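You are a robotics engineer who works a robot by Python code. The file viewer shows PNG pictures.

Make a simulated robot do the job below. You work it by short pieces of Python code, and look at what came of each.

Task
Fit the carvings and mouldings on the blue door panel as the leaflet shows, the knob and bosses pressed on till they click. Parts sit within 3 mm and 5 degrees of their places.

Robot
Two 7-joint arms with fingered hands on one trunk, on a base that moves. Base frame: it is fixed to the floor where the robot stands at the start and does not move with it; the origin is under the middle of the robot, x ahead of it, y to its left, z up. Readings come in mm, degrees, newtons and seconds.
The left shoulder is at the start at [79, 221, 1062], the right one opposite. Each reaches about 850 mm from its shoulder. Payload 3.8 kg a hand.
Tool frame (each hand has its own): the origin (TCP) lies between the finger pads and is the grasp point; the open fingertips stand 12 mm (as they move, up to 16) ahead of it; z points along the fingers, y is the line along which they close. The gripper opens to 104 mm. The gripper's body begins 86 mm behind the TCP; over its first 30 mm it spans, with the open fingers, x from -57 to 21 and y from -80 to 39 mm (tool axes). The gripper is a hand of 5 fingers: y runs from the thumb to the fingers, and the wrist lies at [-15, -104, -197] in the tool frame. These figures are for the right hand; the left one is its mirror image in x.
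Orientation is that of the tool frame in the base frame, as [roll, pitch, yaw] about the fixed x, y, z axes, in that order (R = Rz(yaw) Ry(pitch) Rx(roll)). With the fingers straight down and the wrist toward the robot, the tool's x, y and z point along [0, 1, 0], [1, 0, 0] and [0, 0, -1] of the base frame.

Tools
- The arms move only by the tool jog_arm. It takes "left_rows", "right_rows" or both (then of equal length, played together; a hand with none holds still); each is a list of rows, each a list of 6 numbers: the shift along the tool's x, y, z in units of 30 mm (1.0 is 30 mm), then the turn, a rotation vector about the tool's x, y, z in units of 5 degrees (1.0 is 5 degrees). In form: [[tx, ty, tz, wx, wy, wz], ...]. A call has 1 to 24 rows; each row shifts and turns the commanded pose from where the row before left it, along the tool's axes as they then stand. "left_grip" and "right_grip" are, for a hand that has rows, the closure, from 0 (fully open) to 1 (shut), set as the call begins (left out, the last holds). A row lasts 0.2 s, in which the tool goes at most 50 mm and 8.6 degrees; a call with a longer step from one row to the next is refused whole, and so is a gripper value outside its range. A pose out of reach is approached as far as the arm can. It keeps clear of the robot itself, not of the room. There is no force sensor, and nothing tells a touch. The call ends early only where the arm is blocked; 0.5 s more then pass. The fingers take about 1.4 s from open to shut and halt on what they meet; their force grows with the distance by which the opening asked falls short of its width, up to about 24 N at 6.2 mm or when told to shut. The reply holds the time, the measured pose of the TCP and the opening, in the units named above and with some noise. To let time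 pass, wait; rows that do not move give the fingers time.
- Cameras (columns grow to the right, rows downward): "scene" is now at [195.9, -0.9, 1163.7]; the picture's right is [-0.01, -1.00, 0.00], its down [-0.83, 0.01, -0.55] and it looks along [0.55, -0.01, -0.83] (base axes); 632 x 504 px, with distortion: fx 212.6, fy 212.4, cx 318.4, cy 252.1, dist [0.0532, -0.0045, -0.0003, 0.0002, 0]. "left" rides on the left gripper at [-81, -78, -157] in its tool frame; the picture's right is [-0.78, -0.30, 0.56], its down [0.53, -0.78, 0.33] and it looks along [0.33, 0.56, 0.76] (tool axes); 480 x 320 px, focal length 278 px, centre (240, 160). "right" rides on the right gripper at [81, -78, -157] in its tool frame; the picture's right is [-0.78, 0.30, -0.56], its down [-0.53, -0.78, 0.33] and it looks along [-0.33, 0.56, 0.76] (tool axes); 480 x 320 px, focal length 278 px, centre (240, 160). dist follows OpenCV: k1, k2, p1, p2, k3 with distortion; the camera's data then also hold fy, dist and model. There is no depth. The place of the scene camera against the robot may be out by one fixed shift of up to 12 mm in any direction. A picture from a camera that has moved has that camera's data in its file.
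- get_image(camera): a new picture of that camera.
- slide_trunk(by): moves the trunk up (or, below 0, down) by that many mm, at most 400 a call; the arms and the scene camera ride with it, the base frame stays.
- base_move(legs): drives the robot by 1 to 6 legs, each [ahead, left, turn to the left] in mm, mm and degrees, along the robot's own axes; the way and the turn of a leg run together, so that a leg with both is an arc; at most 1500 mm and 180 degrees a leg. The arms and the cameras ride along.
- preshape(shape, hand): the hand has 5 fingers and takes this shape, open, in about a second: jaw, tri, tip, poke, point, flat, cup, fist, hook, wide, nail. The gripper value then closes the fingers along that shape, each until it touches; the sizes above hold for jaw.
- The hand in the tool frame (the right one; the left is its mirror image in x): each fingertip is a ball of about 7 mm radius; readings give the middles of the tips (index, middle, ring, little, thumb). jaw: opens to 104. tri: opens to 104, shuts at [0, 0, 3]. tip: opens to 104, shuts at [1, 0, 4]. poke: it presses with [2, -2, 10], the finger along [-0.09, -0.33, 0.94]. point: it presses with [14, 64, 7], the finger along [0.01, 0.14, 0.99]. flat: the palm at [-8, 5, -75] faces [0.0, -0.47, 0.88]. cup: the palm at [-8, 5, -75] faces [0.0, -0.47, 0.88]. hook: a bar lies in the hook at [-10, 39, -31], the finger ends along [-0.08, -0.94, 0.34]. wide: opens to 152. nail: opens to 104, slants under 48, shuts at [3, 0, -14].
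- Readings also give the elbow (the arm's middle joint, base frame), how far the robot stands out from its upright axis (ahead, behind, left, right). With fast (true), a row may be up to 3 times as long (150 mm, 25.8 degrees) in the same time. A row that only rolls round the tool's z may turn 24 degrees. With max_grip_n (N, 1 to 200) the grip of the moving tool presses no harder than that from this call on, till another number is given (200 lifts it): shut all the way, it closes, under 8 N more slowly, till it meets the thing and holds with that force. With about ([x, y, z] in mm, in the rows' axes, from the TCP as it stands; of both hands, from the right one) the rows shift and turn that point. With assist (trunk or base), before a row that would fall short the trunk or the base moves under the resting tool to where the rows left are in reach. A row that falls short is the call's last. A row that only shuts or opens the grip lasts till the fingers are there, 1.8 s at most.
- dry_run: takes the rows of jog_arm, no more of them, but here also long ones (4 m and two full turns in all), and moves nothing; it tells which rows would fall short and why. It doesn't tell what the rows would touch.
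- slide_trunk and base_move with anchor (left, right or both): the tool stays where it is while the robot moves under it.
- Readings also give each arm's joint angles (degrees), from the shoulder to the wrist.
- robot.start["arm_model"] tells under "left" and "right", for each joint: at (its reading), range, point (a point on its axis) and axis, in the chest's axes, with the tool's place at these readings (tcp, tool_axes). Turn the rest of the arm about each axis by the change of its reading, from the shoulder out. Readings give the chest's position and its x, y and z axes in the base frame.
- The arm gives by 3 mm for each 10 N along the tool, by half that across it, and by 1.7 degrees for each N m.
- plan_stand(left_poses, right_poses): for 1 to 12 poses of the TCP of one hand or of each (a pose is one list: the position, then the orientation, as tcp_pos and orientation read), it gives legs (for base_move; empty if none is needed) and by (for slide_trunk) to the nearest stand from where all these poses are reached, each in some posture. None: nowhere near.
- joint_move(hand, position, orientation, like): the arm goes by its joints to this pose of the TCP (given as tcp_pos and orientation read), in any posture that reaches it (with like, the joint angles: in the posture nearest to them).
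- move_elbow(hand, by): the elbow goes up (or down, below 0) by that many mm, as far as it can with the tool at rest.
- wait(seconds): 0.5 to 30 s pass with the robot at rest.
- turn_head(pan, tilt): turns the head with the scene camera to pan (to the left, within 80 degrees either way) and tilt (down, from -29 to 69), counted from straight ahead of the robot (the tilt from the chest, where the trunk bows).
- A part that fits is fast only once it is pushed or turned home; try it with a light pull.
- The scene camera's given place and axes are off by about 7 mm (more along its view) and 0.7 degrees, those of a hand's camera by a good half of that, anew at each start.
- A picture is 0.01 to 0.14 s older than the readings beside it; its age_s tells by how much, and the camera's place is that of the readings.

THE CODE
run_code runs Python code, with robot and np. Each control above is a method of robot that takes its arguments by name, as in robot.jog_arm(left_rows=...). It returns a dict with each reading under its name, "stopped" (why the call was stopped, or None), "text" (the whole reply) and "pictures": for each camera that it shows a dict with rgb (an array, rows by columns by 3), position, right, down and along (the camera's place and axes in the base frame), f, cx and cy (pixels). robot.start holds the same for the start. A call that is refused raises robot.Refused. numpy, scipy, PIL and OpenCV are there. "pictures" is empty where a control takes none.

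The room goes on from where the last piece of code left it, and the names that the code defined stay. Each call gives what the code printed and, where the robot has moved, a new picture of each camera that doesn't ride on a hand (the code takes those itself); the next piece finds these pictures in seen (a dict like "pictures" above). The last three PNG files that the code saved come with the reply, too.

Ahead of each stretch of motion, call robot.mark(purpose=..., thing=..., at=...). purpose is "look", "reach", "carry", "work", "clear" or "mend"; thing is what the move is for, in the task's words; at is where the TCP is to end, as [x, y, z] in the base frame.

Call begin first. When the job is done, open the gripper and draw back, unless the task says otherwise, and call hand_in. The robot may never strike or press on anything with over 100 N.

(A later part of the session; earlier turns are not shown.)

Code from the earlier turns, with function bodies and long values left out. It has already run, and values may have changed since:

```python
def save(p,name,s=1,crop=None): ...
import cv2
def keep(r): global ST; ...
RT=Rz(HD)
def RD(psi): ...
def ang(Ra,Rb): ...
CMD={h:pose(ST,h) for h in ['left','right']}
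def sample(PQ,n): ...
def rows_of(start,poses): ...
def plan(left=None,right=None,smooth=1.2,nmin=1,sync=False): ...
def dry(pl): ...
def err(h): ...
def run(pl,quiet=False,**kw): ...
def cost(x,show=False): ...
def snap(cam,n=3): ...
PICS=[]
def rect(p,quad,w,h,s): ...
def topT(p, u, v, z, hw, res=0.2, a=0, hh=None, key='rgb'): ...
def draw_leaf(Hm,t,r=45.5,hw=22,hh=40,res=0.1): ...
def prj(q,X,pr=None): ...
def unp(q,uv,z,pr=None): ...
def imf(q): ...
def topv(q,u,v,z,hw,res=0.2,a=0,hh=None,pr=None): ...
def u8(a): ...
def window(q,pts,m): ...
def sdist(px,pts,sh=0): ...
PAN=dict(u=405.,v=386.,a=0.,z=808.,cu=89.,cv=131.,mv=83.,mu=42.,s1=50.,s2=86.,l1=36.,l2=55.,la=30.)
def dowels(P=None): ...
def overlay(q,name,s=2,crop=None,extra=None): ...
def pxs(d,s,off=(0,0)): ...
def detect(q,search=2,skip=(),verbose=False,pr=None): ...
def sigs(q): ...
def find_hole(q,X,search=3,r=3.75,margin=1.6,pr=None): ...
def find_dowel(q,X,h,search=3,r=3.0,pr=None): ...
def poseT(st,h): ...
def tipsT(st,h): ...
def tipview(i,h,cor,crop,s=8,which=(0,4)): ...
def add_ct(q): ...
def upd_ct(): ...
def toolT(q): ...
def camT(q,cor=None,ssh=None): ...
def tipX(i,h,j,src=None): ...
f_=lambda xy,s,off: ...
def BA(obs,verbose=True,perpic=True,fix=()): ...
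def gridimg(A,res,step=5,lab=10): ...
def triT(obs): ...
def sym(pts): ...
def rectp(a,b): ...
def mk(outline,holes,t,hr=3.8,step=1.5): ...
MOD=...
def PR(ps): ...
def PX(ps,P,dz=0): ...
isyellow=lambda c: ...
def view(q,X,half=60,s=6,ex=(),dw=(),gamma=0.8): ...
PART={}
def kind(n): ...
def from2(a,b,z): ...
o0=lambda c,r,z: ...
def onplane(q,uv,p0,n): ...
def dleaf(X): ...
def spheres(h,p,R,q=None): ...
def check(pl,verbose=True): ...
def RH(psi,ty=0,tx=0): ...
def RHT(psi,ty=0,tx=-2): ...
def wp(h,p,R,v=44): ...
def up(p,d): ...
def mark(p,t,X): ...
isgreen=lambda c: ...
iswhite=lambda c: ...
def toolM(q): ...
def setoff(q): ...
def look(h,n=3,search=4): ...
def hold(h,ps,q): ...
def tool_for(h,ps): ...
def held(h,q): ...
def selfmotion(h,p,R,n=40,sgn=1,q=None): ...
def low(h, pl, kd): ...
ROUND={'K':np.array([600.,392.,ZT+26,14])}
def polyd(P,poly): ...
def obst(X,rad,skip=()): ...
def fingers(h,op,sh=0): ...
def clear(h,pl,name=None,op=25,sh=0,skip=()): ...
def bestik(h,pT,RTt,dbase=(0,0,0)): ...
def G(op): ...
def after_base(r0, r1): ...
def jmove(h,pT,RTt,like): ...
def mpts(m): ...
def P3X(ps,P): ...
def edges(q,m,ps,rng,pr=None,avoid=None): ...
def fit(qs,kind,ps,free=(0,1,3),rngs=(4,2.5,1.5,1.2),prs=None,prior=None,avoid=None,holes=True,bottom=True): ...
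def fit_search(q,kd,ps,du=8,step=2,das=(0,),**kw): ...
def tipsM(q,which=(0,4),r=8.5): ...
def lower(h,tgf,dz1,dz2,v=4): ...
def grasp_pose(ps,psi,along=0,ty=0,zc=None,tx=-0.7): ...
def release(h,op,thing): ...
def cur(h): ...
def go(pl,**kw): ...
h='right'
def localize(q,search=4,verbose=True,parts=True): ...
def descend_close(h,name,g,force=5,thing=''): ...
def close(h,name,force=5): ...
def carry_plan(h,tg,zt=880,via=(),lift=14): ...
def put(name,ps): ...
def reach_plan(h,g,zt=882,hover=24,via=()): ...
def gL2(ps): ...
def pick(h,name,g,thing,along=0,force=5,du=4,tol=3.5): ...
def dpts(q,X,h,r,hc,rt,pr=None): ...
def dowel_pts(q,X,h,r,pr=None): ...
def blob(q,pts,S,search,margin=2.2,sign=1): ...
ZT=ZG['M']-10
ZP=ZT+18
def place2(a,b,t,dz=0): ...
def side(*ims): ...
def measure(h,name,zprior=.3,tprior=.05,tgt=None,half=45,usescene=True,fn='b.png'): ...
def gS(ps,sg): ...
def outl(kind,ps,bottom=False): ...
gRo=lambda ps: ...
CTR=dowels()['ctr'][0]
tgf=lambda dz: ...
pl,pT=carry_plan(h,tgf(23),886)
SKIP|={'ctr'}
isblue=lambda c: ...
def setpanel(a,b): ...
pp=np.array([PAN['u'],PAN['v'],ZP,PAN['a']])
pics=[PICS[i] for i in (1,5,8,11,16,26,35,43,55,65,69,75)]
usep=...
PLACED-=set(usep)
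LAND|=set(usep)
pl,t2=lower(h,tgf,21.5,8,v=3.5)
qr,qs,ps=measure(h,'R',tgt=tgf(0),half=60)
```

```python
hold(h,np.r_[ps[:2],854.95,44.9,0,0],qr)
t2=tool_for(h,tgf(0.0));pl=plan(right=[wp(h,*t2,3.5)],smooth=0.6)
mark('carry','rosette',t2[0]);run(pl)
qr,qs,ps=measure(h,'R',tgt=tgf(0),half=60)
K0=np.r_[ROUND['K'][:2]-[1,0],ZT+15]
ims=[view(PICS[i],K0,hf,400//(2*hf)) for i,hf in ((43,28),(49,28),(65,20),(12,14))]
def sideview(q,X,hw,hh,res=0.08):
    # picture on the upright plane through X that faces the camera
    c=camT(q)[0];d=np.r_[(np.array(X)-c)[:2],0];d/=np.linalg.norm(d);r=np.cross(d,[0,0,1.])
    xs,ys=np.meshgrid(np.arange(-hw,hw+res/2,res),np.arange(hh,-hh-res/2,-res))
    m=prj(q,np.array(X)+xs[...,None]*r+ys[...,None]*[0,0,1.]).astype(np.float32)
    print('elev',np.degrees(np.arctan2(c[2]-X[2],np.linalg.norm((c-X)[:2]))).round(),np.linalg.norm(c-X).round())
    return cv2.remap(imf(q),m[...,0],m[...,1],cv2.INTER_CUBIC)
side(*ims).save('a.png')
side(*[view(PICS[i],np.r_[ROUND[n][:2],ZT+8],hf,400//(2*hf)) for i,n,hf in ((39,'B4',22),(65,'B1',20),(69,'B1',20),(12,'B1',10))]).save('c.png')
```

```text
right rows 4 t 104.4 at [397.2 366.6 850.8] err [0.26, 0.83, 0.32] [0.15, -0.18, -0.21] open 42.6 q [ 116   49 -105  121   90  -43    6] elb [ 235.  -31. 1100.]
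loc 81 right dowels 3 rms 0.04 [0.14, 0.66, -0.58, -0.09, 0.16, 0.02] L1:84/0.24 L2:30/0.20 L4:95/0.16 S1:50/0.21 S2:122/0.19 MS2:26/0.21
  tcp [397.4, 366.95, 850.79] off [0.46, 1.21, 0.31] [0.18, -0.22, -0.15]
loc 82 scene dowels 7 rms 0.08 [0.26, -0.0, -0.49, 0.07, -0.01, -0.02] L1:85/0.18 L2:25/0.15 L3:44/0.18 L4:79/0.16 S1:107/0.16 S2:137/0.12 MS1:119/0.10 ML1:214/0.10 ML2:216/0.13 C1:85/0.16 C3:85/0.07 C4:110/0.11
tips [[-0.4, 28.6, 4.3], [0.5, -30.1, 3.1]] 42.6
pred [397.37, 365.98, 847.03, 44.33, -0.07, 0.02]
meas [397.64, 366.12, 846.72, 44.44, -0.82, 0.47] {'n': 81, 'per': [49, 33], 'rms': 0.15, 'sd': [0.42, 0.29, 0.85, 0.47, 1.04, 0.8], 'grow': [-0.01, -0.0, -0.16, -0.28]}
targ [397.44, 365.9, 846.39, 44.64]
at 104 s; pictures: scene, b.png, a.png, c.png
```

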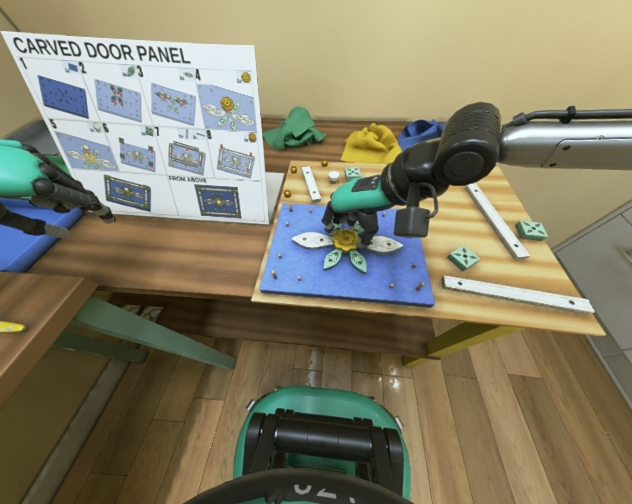

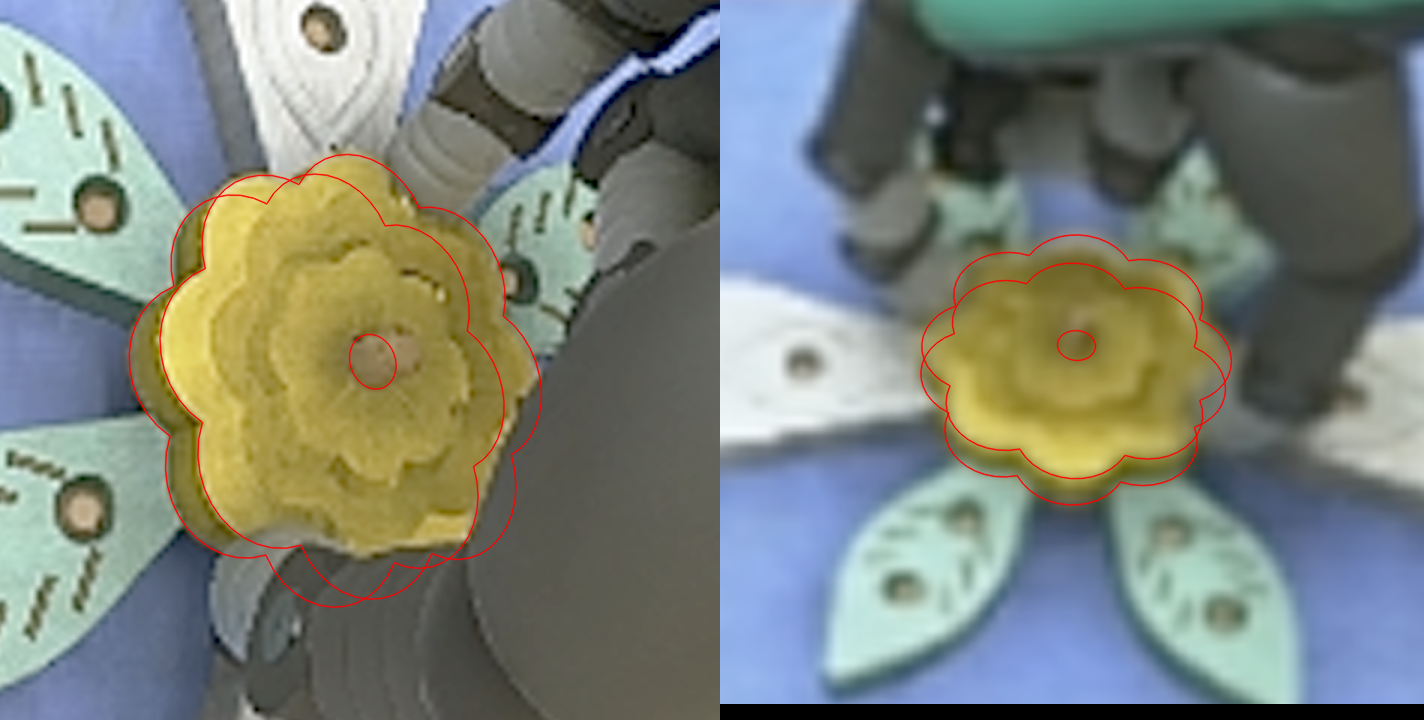

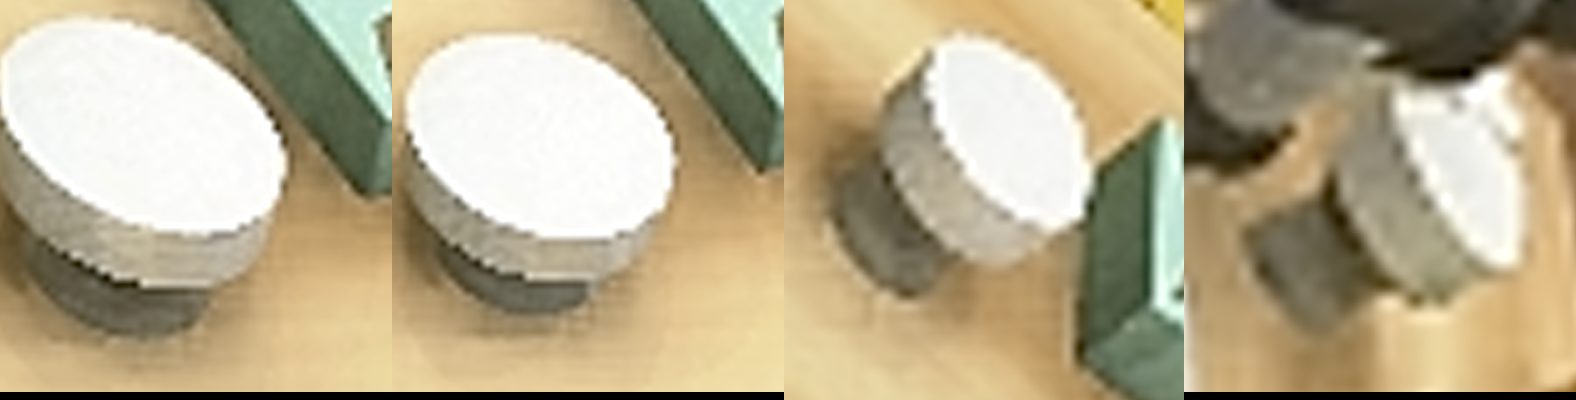

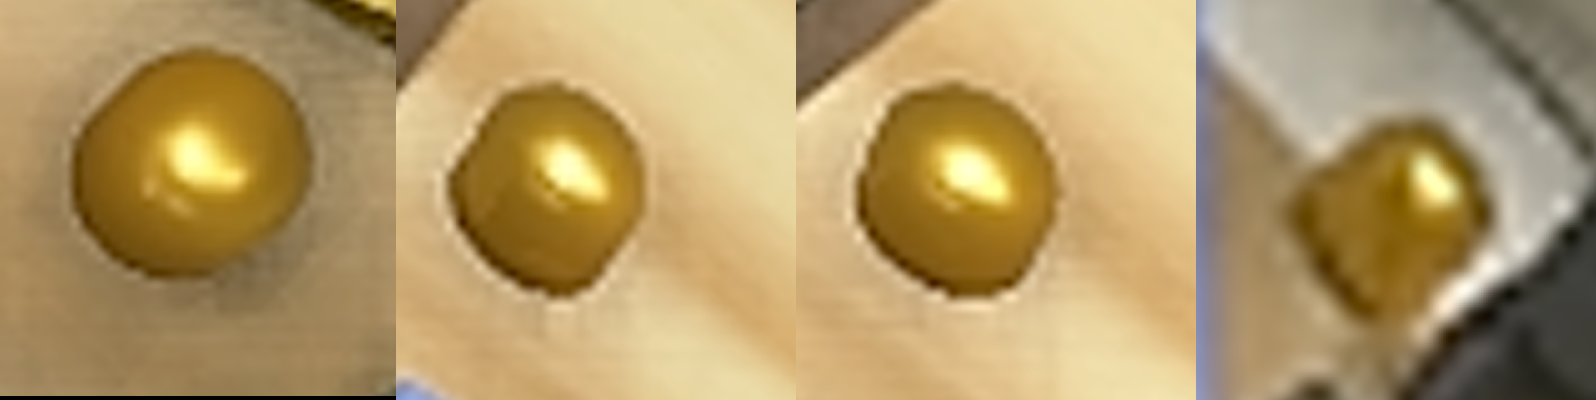

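```python
def circ(r,n=48): t=np.linspace(0,2*np.pi,n,endpoint=False);return np.c_[np.cos(t),np.sin(t)]*r
def setK(r,t):
    MOD['K']=mk(circ(r),np.zeros((0,2)),t,step=1.2);MOD['K']['test']=iswhite;MOD['K']['test2']=MOD['S']['test2']
setK(15,10);pk=[PICS[i] for i in (43,45,47,49,65,67,69,8,10,23)]
k0=triT([(43,(178/2,48/2)),(65,(585/2,138/2))])[0];print(k0)
pK,inf=fit(pk,'K',np.r_[k0,0],free=(0,1,2),bottom=False);print(pK,pK[2]-ZT,inf)
def cyl(c,r,z0,z1): return [np.c_[c[:2]+circ(r),np.full(48,z)] for z in (z0,z1)]
ex=cyl(pK,15,pK[2]-10,pK[2])+cyl(pK,9,ZT,ZT)
side(*[view(PICS[i],np.r_[pK[:2],ZT+13],hf,500//(2*hf),ex) for i,hf in ((43,31),(65,25),(12,14))]).save('a.png')
```

```text
[615.3 399.7 828.1]
[613.5 400.1 832.9   0. ] 22.542100389580924 {'n': 262, 'per': [23, 23, 11, 15, 38, 42, 38, 47, 44, 47], 'rms': 0.27, 'sd': [0.13, 0.08, 0.09], 'grow': [-0.01, 0.0, 0.02, 0.0, 0.47, 0.0, 0.04, 0.0, -0.54, 0.0, -0.57, 0.0, -0.73, 0.0, -0.3, -0.0, -0.3, 0.0, -0.25, 0.0]}
at 104 s; pictures: a.png
```

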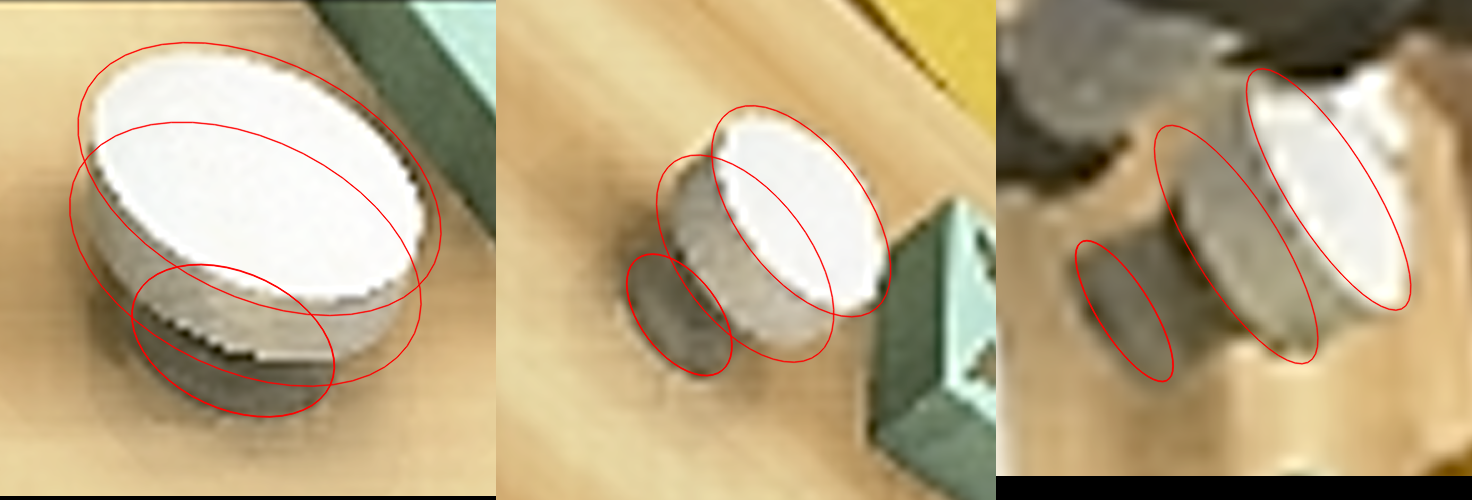

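```python
setK(13.8,9);pk=[PICS[i] for i in (43,45,47,49,65,67,69,8,10,23)]
pK,inf=fit(pk,'K',pK,free=(0,1,2),bottom=False,rngs=(2.5,1.5,1.2));print(pK,pK[2]-ZT,inf)
ex=cyl(pK,13.8,pK[2]-9,pK[2])+cyl(pK,9,ZT,ZT)
side(*[view(PICS[i],np.r_[pK[:2],ZT+13],hf,500//(2*hf),ex) for i,hf in ((43,31),(65,25),(12,14))]).save('a.png')
PART['K']=pK;ROUND.pop('K',None)
put('R',tgf(0))
release(h,56,'rosette')
gK=lambda ps,psi=55:grasp_pose(ps,psi,0,zc=ps[2]-4.5)
g=gK(pK)
S=fingers(h,42);print(obst(g[0]+S[:,:3]@g[1].T,S[:,3],('K',)))
mark('reach','knob',g[0])
pl=reach_plan(h,g,zt=888,hover=26);check(pl);clear(h,pl,op=50)
go({h:pl[h][:3]},quiet=True)
qr=look(h);qs=look('scene')
p_,inf=fit([qr,qs],'R',np.r_[PART['R'],0,0],free=range(6),holes=False,rngs=(2,1.5,1.2),prior=[.01,.01,.01,.01,.03,.03],avoid=tipsM(qr));print('R',p_,inf);PART['R']=p_[:4]
A=view(qr,p_[:3],60,6,outl('R',p_))
go({h:pl[h][3:]},right_grip=G(42))
qr=look('right');qs=look('scene')
ps,inf=fit(qr,'K',PART['K'],free=(0,1),avoid=tipsM(qr));print(ps.round(2).tolist(),PART['K'],inf)
side(view(qr,ps[:3],90,4,outl('K',ps,True),gamma=.7),A).save('b.png')
```

```text
[613.9 400.1 832.8   0. ] 22.395111942663902 {'n': 414, 'per': [46, 46, 28, 46, 47, 47, 46, 46, 41, 47], 'rms': 0.2, 'sd': [0.06, 0.04, 0.06], 'grow': [-0.28, -0.0, -0.28, -0.0, -0.38, 0.0, -0.22, 0.0, 0.02, 0.0, 0.02, 0.0, -0.02, 0.0, 0.04, 0.0, -0.03, 0.0, 0.11, 0.0]}
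open 59.6 105.9
(np.float64(16.751731733381202), 'C1')
right rows 9 leaflet [146, 148, 137, 119, 111, 114, 113, 118, 120] ik err 0 margin 23 [ 96.  19. -78.  64.  87. -59. -14.]
hands apart [316, 314, 315, 325, 338, 342, 343, 344, 345]
right clear R:-1 R:1 R:14 R:26 L3:38 panel:45 K:35 K:23 K:21
loc 83 right dowels 4 rms 0.04 [0.52, 0.3, -0.08, 0.03, 0.1, -0.09] L1:84/0.23 L2:73/0.16 L3:30/0.19 L4:93/0.24 S1:65/0.21 S2:134/0.19 MS2:64/0.17
  tcp [427.69, 371.11, 885.64] off [0.27, 0.7, -0.7] [0.13, -0.15, 0.08]
loc 84 scene dowels 10 rms 0.14 [0.11, -0.28, 0.13, 0.03, -0.01, -0.03] L1:85/0.17 L2:68/0.13 L3:61/0.10 L4:82/0.18 S1:137/0.12 S2:138/0.15 MS1:119/0.11 MS2:112/0.19 ML1:216/0.09 ML2:216/0.13 C2:66/0.19 C3:86/0.09 C4:110/0.10
R [397.4 366.2 846.7  44.9   0.2   0.1] {'n': 173, 'per': [90, 84], 'rms': 0.18, 'sd': [0.16, 0.08, 0.37, 0.21, 0.44, 0.42], 'grow': [-0.17, 0.0, -0.08, 0.0]}
right rows 6 t 108.8 at [612.1 398.9 856.3] err [-1.32, 0.05, -1.28] [-0.25, 0.2, -0.15] open 42.1 q [107  19 -98  63 105 -49 -15] elb [ 306.   99. 1076.]
loc 85 right dowels 0 rms 0.00 [0.53, -0.28, 0.84, 0.03, 0.03, -0.05] MS1:184/0.10 C1:42/0.14 K:46/0.37
  tcp [612.73, 399.74, 856.66] off [-0.7, 0.85, -0.92] [-0.25, 0.15, -0.03]
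loc 86 scene dowels 10 rms 0.09 [0.14, -0.55, 0.25, -0.01, 0.01, -0.03] L1:84/0.17 L2:65/0.13 L3:69/0.12 L4:81/0.17 S1:139/0.11 S2:138/0.13 MS1:119/0.11 MS2:173/0.19 ML1:215/0.10 ML2:216/0.12 C1:79/0.19 C2:85/0.19 C3:87/0.11 C4:110/0.11 K:44/0.14
[614.12, 400.18, 832.79, 0.0] [613.9 400.1 832.8   0. ] {'n': 58, 'per': [58], 'rms': 0.13, 'sd': [0.06, 0.06], 'grow': [-0.32, 0.0]}
at 109 s; pictures: scene, a.png, b.png
```

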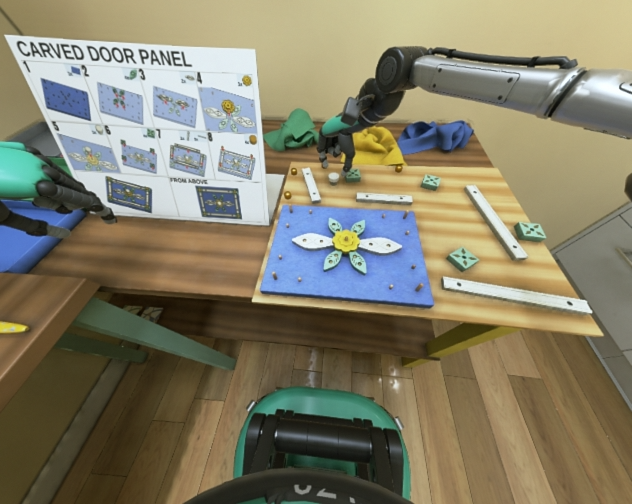

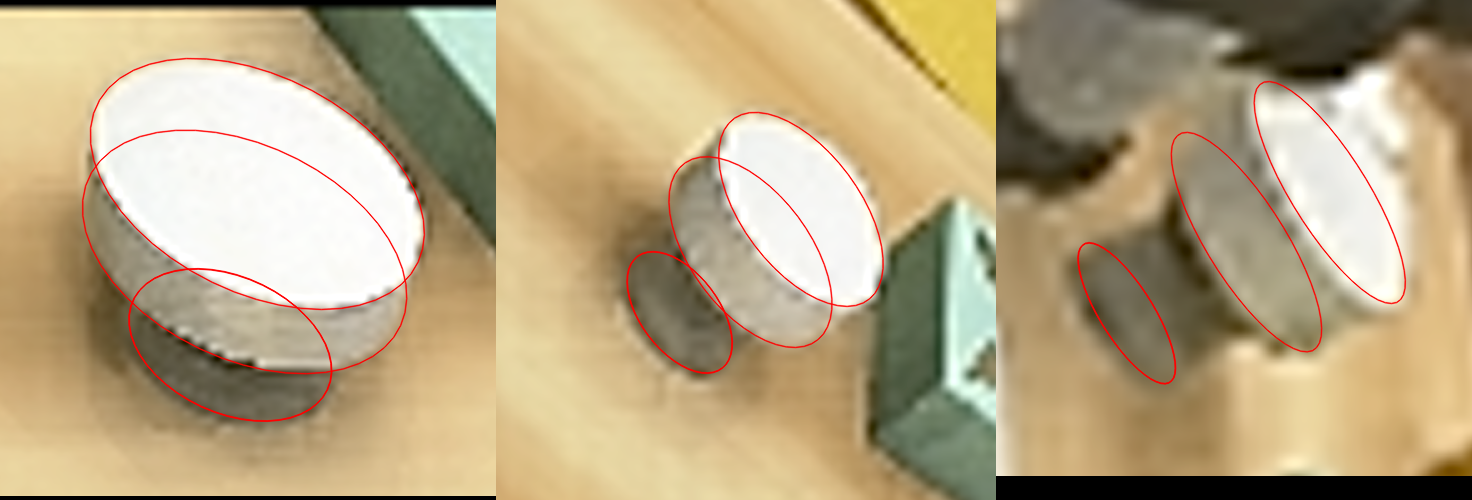

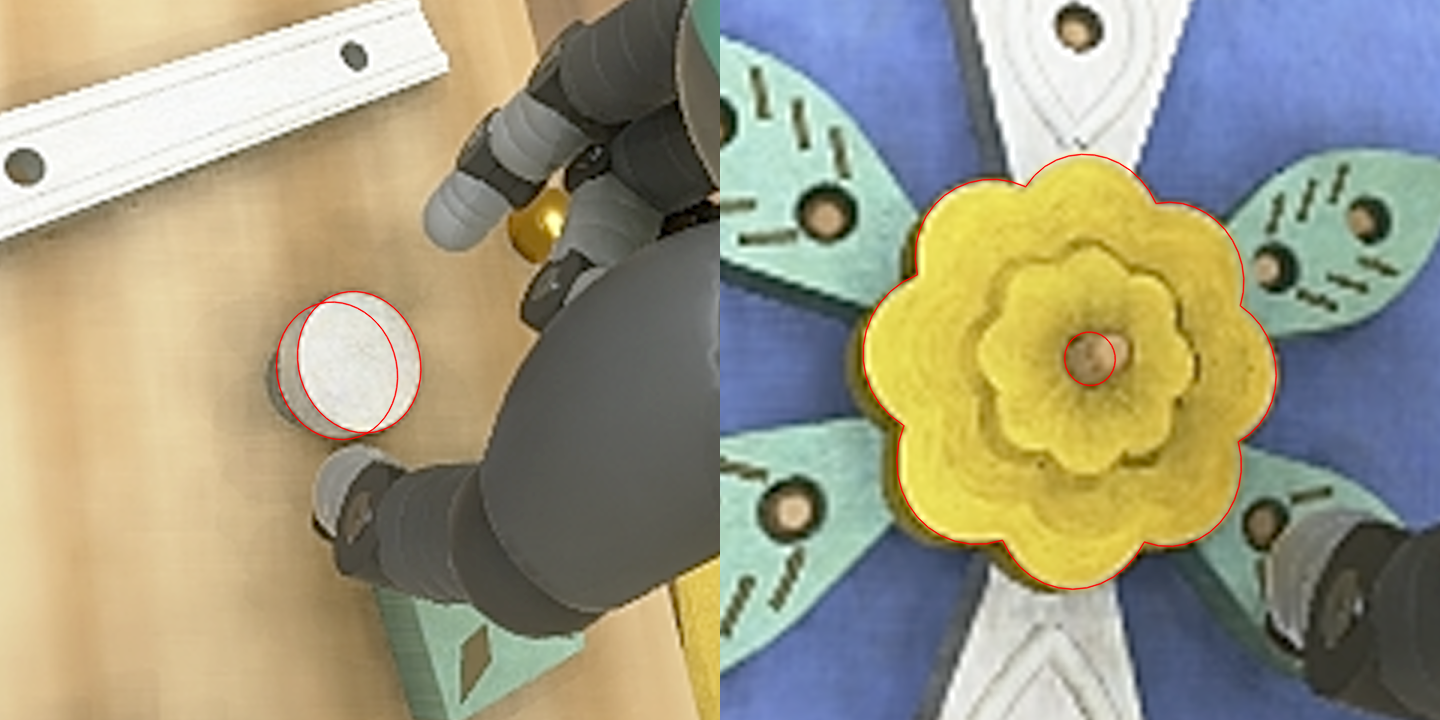

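```python
setK(14,9.5);PART['K']=ps.copy();PLACED.discard('R')
g=gK(ps)
qr=descend_close(h,'K',g,thing='knob')
ps,inf=fit(qr,'K',PART['K'],free=(0,1),avoid=tipsM(qr));p,R=toolM(qr);rel=(ps[:3]-p)@R;print(ps,inf,rel)
assert np.abs(rel[:2]).max()<2.5
qr=close(h,'K',7)
ps,inf=fit_search(qr,'K',ps,du=4,free=(0,1),avoid=tipsM(qr));print(ps,inf);hold(h,ps,qr)
side(view(qr,ps[:3],45,8,outl('K',ps,True)+cyl(ps,9,ZT,ZT),gamma=.7)).save('a.png')
KH=22.3
tgf=lambda dz:np.array([CTR[0],CTR[1],848.6+KH+dz,0.])
pl,pT=carry_plan(h,tgf(12),896)
check(pl);clear(h,pl,'K',op=26,sh=-1)
assert 18<ST['right_opening']<30
mark('carry','knob',pT);go(pl)
qr=look(h);qs=look('scene');pr=held(h,qr);av=tipsM(qr)
ps,inf=fit([qr,qs],'K',pr,free=(0,1,2,4,5),prior=[.01,.01,.3,.05,.05],avoid=av);print(pr,ps,inf,tgf(0),ST['right_opening'])
ex=outl('K',ps,True)+[PX(ps,circ(9),-KH)]
side(view(qr,ps[:3],45,8,ex,gamma=.6),view(qs,ps[:3],20,18,ex,gamma=.7)).save('b.png')
```

```text
right clear K:13 K:8 K:7 K:7
right rows 4 t 109.9 at [615.7 400.6 831.6] err [0.87, 1.28, -1.2] [-0.01, -0.02, -0.03] open 42.1 q [104  19 -98  63 104 -46 -16] elb [ 312.  102. 1062.]
loc 87 right dowels 0 rms 0.00 [0.69, -0.09, 0.78, 0.03, 0.03, -0.07] MS1:184/0.14 C1:45/0.19 K:46/0.61
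  tcp [615.31, 400.13, 832.02] off [0.51, 0.83, -0.78] [-0.16, 0.05, -0.01]
[614.1 400.2 832.8   0. ] {'n': 59, 'per': [59], 'rms': 0.15, 'sd': [0.06, 0.06], 'grow': [-0.63, 0.0]} [ 1.  -0.6 -0.8]
closed 22.8 [[0.0, 17.0, 4.1], [-0.2, -19.9, 2.5]] 111.6
loc 88 right dowels 0 rms 0.00 [0.81, -0.02, 0.88, 0.02, 0.01, -0.06] MS1:184/0.13 C1:59/0.17
  tcp [615.48, 399.97, 832.08] off [0.68, 0.68, -0.72] [-0.19, 0.05, -0.02]
[614.4 400.1 832.8   0. ] {'n': 41, 'per': [42], 'rms': 0.14, 'sd': [0.07, 0.08], 'grow': [-0.61, 0.0]}
right rows 11 leaflet [126, 123, 116, 112, 113, 114, 126, 146, 157, 155, 154] ik err 0 margin 19 [ 95.  50. -79. 125.  74. -61.  22.]
hands apart [343, 344, 346, 346, 340, 336, 328, 318, 316, 318, 318]
right clear C1:16 C1:18 C1:28 C1:50 panel:68 panel:62 R:50 ctr:40 ctr:33 ctr:20 ctr:16
right rows 11 t 114.3 at [397.8 367.5 881.3] err [-0.02, 2.43, -1.62] [-0.09, 0.03, -0.03] open 21.5 q [ 123   49 -107  125   82  -46   27] elb [ 230.  -34. 1123.]
loc 89 right dowels 6 rms 0.07 [0.62, 0.54, 0.15, 0.03, 0.08, -0.02] L1:91/0.29 L4:92/0.24 S1:73/0.18 S2:127/0.23 MS2:78/0.13 R:48/0.20
  tcp [398.42, 367.07, 881.67] off [0.61, 1.97, -1.25] [-0.12, -0.01, -0.04]
loc 90 scene dowels 9 rms 0.09 [0.36, -0.34, 0.05, 0.0, -0.01, -0.03] L1:85/0.18 L2:51/0.24 L3:25/0.19 L4:81/0.16 S1:137/0.14 S2:138/0.13 MS1:119/0.09 ML1:216/0.09 ML2:216/0.13 C3:85/0.10 C4:109/0.10 R:53/0.20
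[397.4 367.2 882.4  -0.    0.1  -0.1] [395.6 366.9 885.   -0.    2.7   1.8] {'n': 64, 'per': [41, 28], 'rms': 0.19, 'sd': [0.74, 0.18, 1.01, 1.3, 0.84], 'grow': [-0.37, 0.0, 0.02, 0.0]} [397.4 365.9 870.9   0. ] 21.5
at 114 s; pictures: scene, a.png, b.png
```

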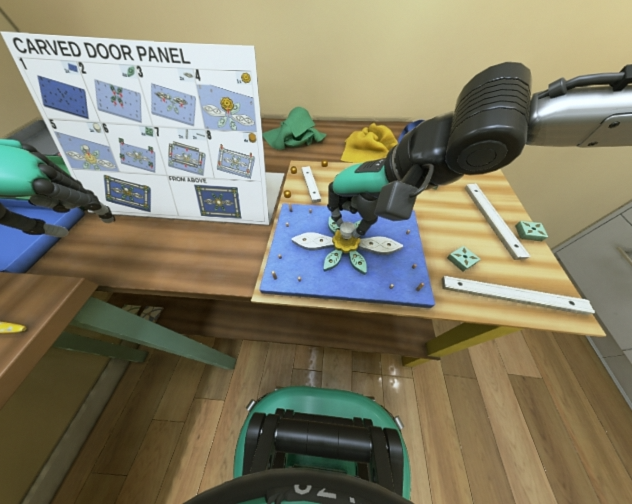

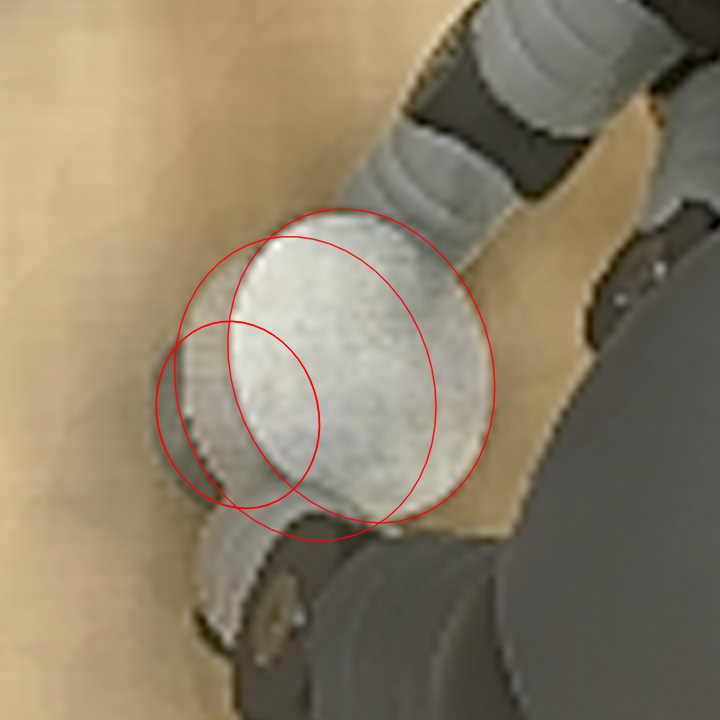

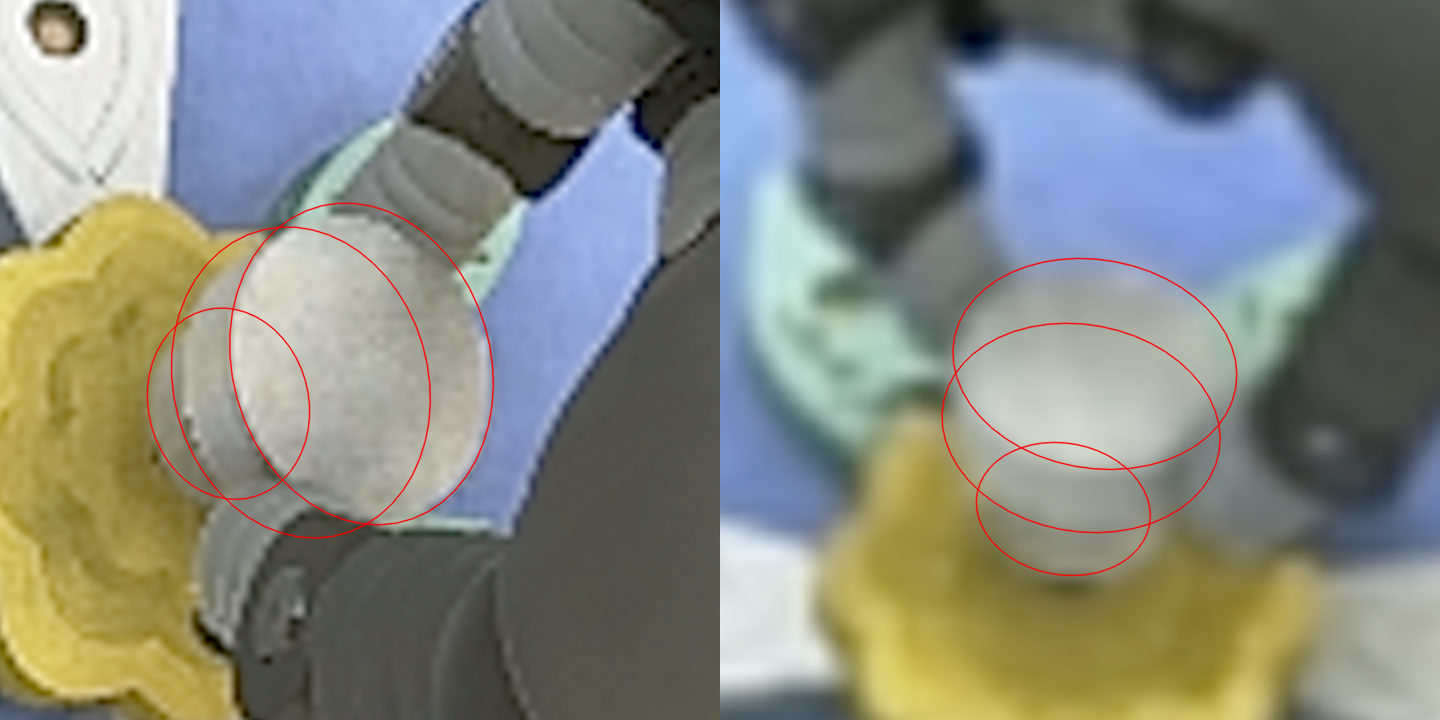

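```python
def kmeas(name,kd,H_,rb,fn='b.png',half=45):
    q=look(h);s=look('scene');pr=held(h,q);av=tipsM(q)
    p_,inf=fit([q],kd,pr,free=(0,1),avoid=av,rngs=(3,2,1.5,1.2));print('pred',pr.round(2).tolist(),'fit',p_.round(2).tolist(),inf['n'],inf['rms'],'tips',np.array(ST[h+'_fingertips'])[[0,4]].tolist())
    ex=outl(kd,pr,True)+[PX(pr,circ(rb),-H_)]
    side(view(q,pr[:3],half,360//half,ex,gamma=.6),view(s,pr[:3],20,18,ex,gamma=.7)).save(fn);return q,s,p_
setK(13.7,9)
p_,inf=fit([qr],'K',pr,free=(0,1),avoid=av,rngs=(2,1.5,1.2));print(p_,inf)
hold(h,np.r_[p_[:3],0,0,0],qr)
pl,t2=lower(h,tgf,10.3,2.5,v=3)
mark('carry','knob',t2[0]);run(pl)
qr,qs,ps=kmeas('K','K',KH,9)
```

```text
[397.3 367.1 882.4  -0.    0.1  -0.1] {'n': 41, 'per': [41], 'rms': 0.14, 'sd': [0.07, 0.08], 'grow': [-0.15, 0.0]}
right rows 5 t 115.5 at [397.3 366.5 872.5] err [-0.63, 2.56, -1.44] [-0.03, 0.12, -0.13] open 21.5 q [ 122   49 -108  125   81  -45   27] elb [ 230.  -34. 1122.]
loc 91 right dowels 6 rms 0.08 [0.99, -0.23, -0.73, 0.04, 0.06, -0.0] L1:91/0.28 L2:15/0.18 L4:91/0.22 S1:72/0.23 S2:126/0.24 MS2:58/0.13 R:42/0.15
  tcp [398.26, 365.51, 873.16] off [0.3, 1.56, -0.78] [-0.08, -0.03, -0.06]
loc 92 scene dowels 9 rms 0.11 [0.33, -0.53, -0.21, -0.0, -0.01, -0.03] L1:87/0.19 L2:41/0.19 L3:30/0.20 L4:82/0.16 S1:138/0.17 S2:138/0.15 MS1:119/0.10 ML1:215/0.09 ML2:216/0.13 C1:34/0.26 C3:86/0.10 C4:110/0.12 R:41/0.19
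pred [397.14, 365.49, 873.87, -0.01, 0.03, -0.02] fit [397.2, 365.65, 873.87, -0.01, 0.03, -0.02] 42 0.17 tips [[0.0, 17.0, 4.1], [-0.4, -19.1, 2.8]]
at 116 s; pictures: scene, b.png
```

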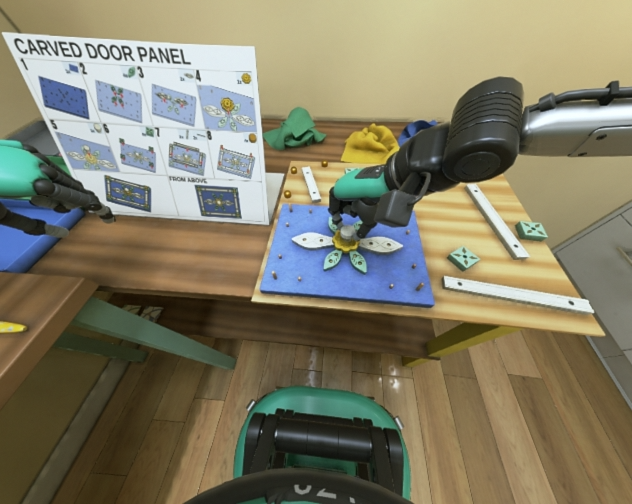

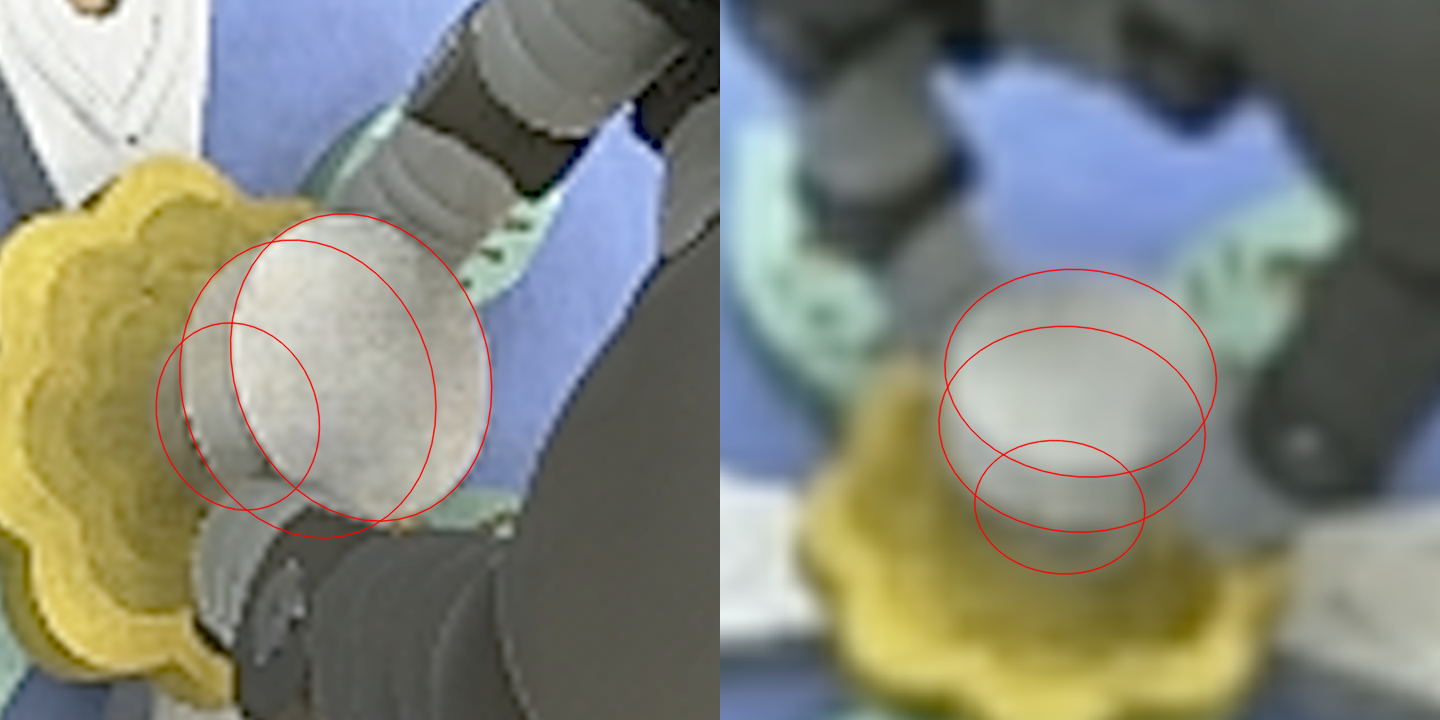

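```python
def crop(q,c,half,s,gain=1.0,gamma=0.7):
    x0,y0=np.array(c)-half;A=cv2.warpAffine(imf(q),np.float32([[s,0,(0.5-x0)*s-.5],[0,s,(0.5-y0)*s-.5]]),(2*half*s,2*half*s),flags=cv2.INTER_CUBIC)
    return u8(255*(np.clip(A*gain,0,255)/255.)**gamma)
q8=snap('right',10);localize(q8,2,False)
c=prj(qr,ps[:3]).round().astype(int)+[-6,4]
side(crop(PICS[88],c,30,9,1.5),crop(PICS[89],c,30,9,1.5),crop(q8,c,30,9,1.5)).save('a.png')
```

```text
at 116 s; pictures: a.png
```

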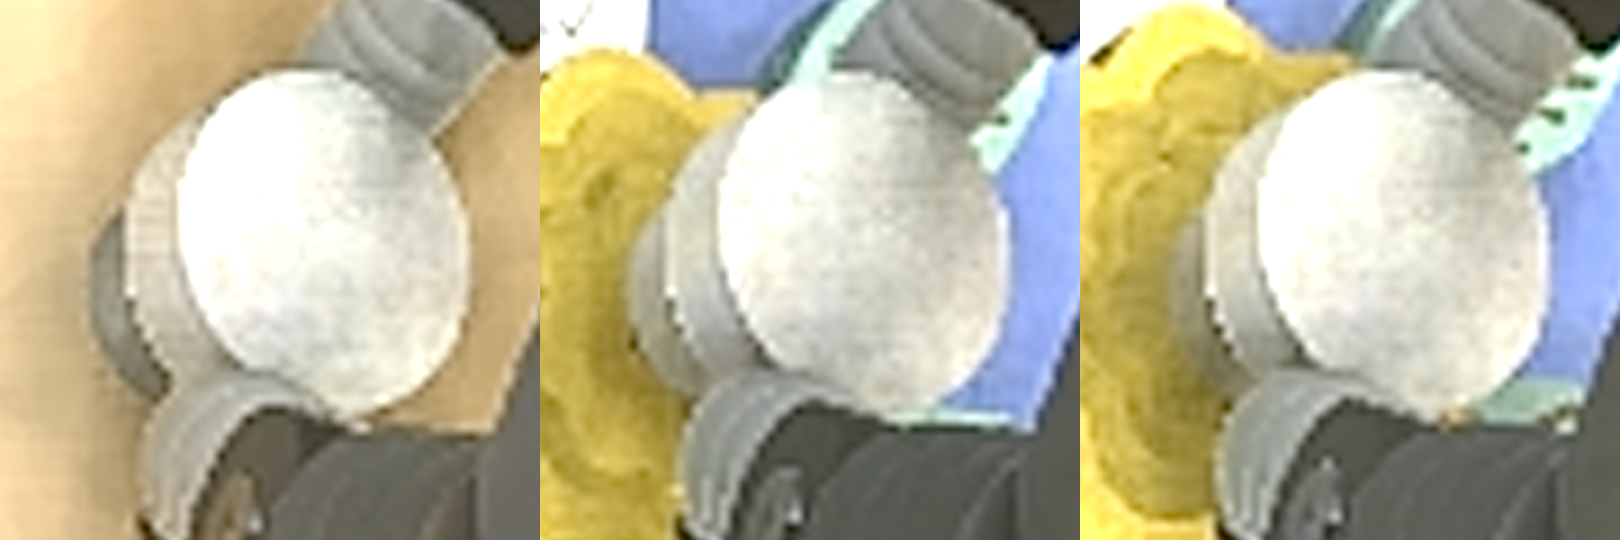

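```python
p0,R0_=cur(h);mark('work','knob',up(p0,-6))
run(plan(right=[wp(h,up(p0,-6),R0_,2)],smooth=0.6))
qr,qs,ps=kmeas('K','K',KH,9)
print('z with the knob on the axis:',fit([qr],'K',np.r_[CTR[:2],ps[2],0],free=(2,),avoid=tipsM(qr)))
side(crop(q8,c,30,9,1.3),crop(qr,c,30,9,1.3)).save('a.png')
```

```text
right rows 4 t 116.6 at [399.8 366.1 869.1] err [1.88, 2.1, 1.16] [-0.09, 0.03, -0.03] open 21.8 q [ 121   49 -108  125   80  -45   27] elb [ 231.  -33. 1118.]
loc 94 right dowels 6 rms 0.07 [0.37, -0.71, 0.44, 0.03, 0.1, -0.01] L1:91/0.26 L2:17/0.15 L4:92/0.20 S1:71/0.22 S2:126/0.25 MS2:53/0.17 R:44/0.24
  tcp [398.72, 366.04, 869.94] off [0.77, 2.09, 2.0] [-0.04, -0.1, -0.04]
loc 95 scene dowels 9 rms 0.12 [0.17, -0.36, -0.25, 0.04, -0.0, -0.02] L1:84/0.20 L2:44/0.22 L3:31/0.20 L4:82/0.20 S1:138/0.20 S2:138/0.13 MS1:119/0.09 ML1:210/0.08 ML2:216/0.13 C1:45/0.17 C3:86/0.10 C4:110/0.12 R:37/0.19
pred [397.6, 366.02, 870.64, 0.0, 0.07, -0.09] fit [398.17, 366.03, 870.64, 0.0, 0.07, -0.09] 43 0.17 tips [[-0.7, 15.8, 4.0], [0.0, -20.4, 3.0]]
z with the knob on the axis: (array([397.4, 365.9, 871.7,   0. ]), {'n': 43, 'per': [44], 'rms': 0.17, 'sd': [0.11], 'grow': [-0.24, 0.0]})
at 117 s; pictures: scene, b.png, a.png
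```

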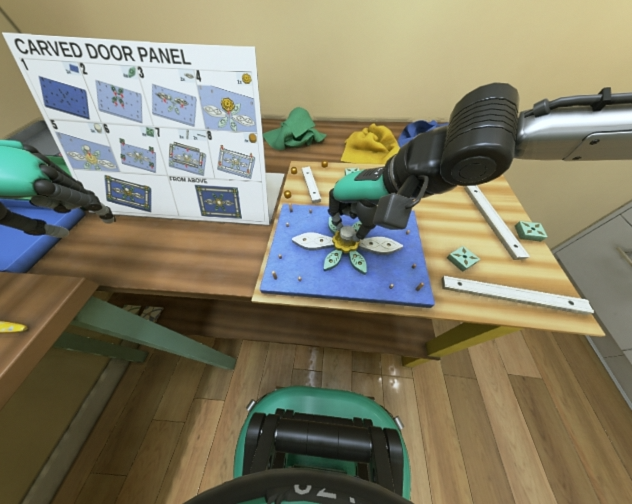

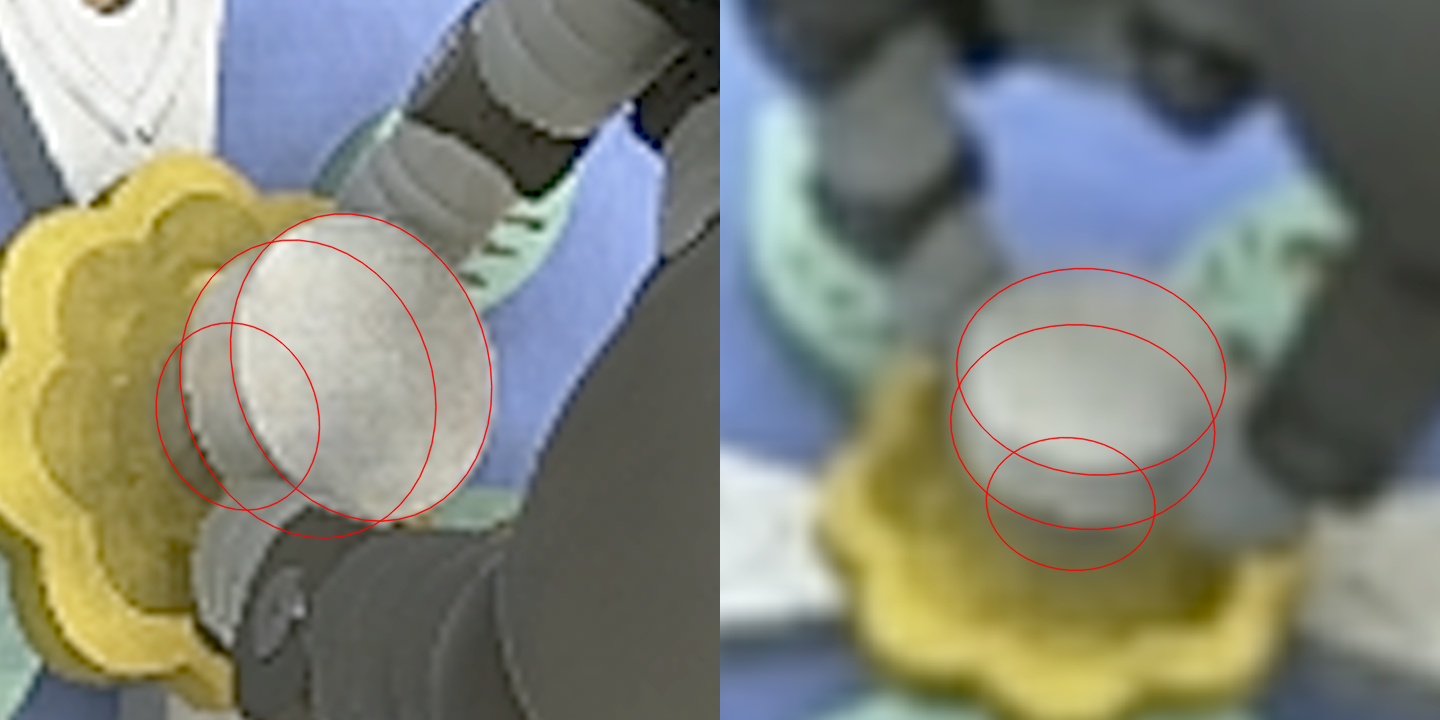

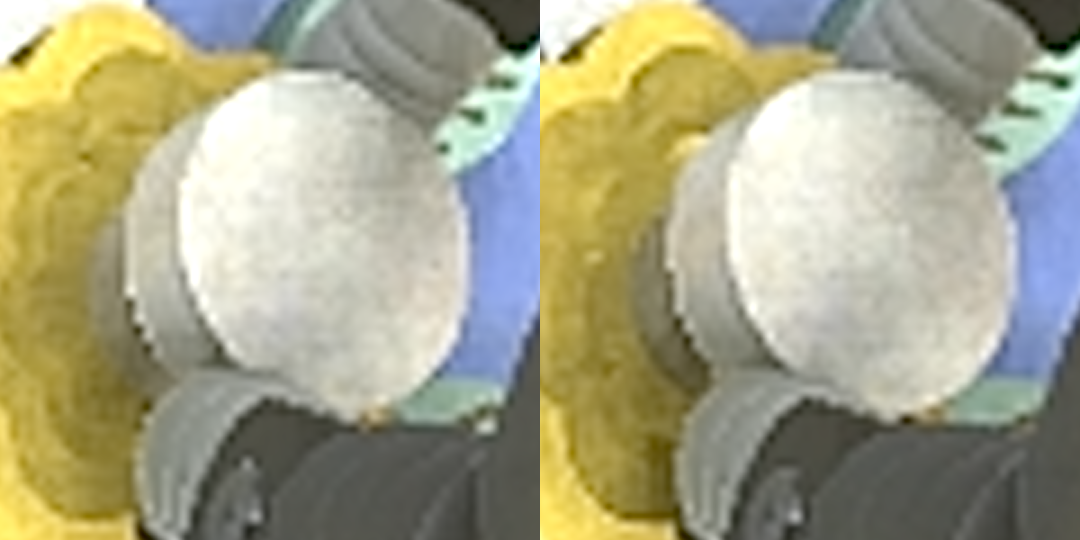

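```python
def zaxis(q,kd,XY,z0):
    p_,inf=fit([q],kd,np.r_[XY[:2],z0,0],free=(2,),avoid=tipsM(q),rngs=(3,2,1.5,1.2));return round(float(p_[2]),2),inf['n'],inf['rms']
pK0=up(p0,0)  # unloaded pose with the knob's top at 873.9
mark('work','knob',up(pK0,-9))
def rel(h,d,v=2,**kw):
    p,R=CMD[h];return run(plan(**{h:[(p+RT@np.array(d,float),R,v)]},smooth=0.6),**kw)
rel(h,[0,0,-3.2])
qa=look(h);print('pressed',zaxis(qa,'K',CTR,871),np.array(ST['right_fingertips'])[[0,4]].tolist())
mark('work','knob',up(pK0,-1))
rel(h,[0,0,8.0],3)
qb=look(h);print('pulled',zaxis(qb,'K',CTR,871),np.array(ST['right_fingertips'])[[0,4]].tolist())
side(crop(qr,c,30,9,1.3),crop(qa,c,30,9,1.3),crop(qb,c,30,9,1.3)).save('a.png')
```

```text
right rows 3 t 117.2 at [399.  365.8 868.1] err [1.0, 1.88, 3.36] [0.04, -0.3, -0.03] open 22.1 q [ 121   49 -108  125   80  -44   27] elb [ 230.  -34. 1120.]
loc 96 right dowels 6 rms 0.08 [0.82, -0.31, -0.27, 0.04, 0.15, -0.08] L1:92/0.24 L2:16/0.24 L4:93/0.22 S1:69/0.18 S2:126/0.22 MS2:52/0.15 R:42/0.18
  tcp [398.5, 365.96, 868.99] off [0.55, 2.0, 4.25] [0.03, -0.29, -0.05]
pressed (871.69, 39, 0.2) [[-0.7, 15.8, 4.0], [0.3, -18.6, 3.3]]
right rows 4 t 118.3 at [399.1 365.1 870.2] err [1.15, 1.19, -2.54] [-0.17, 0.09, -0.13] open 21.4 q [ 121   49 -107  125   80  -45   27] elb [ 230.  -34. 1120.]
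loc 97 right dowels 6 rms 0.08 [0.73, 0.01, 0.16, 0.01, 0.01, -0.02] L1:92/0.29 L2:17/0.15 L4:93/0.21 S1:71/0.21 S2:127/0.29 MS2:53/0.18 R:45/0.24
  tcp [398.53, 365.57, 870.1] off [0.57, 1.62, -2.65] [-0.16, 0.09, -0.01]
pulled (871.7, 39, 0.15) [[0.1, 15.8, 3.7], [0.3, -18.6, 3.3]]
at 118 s; pictures: scene, a.png
```

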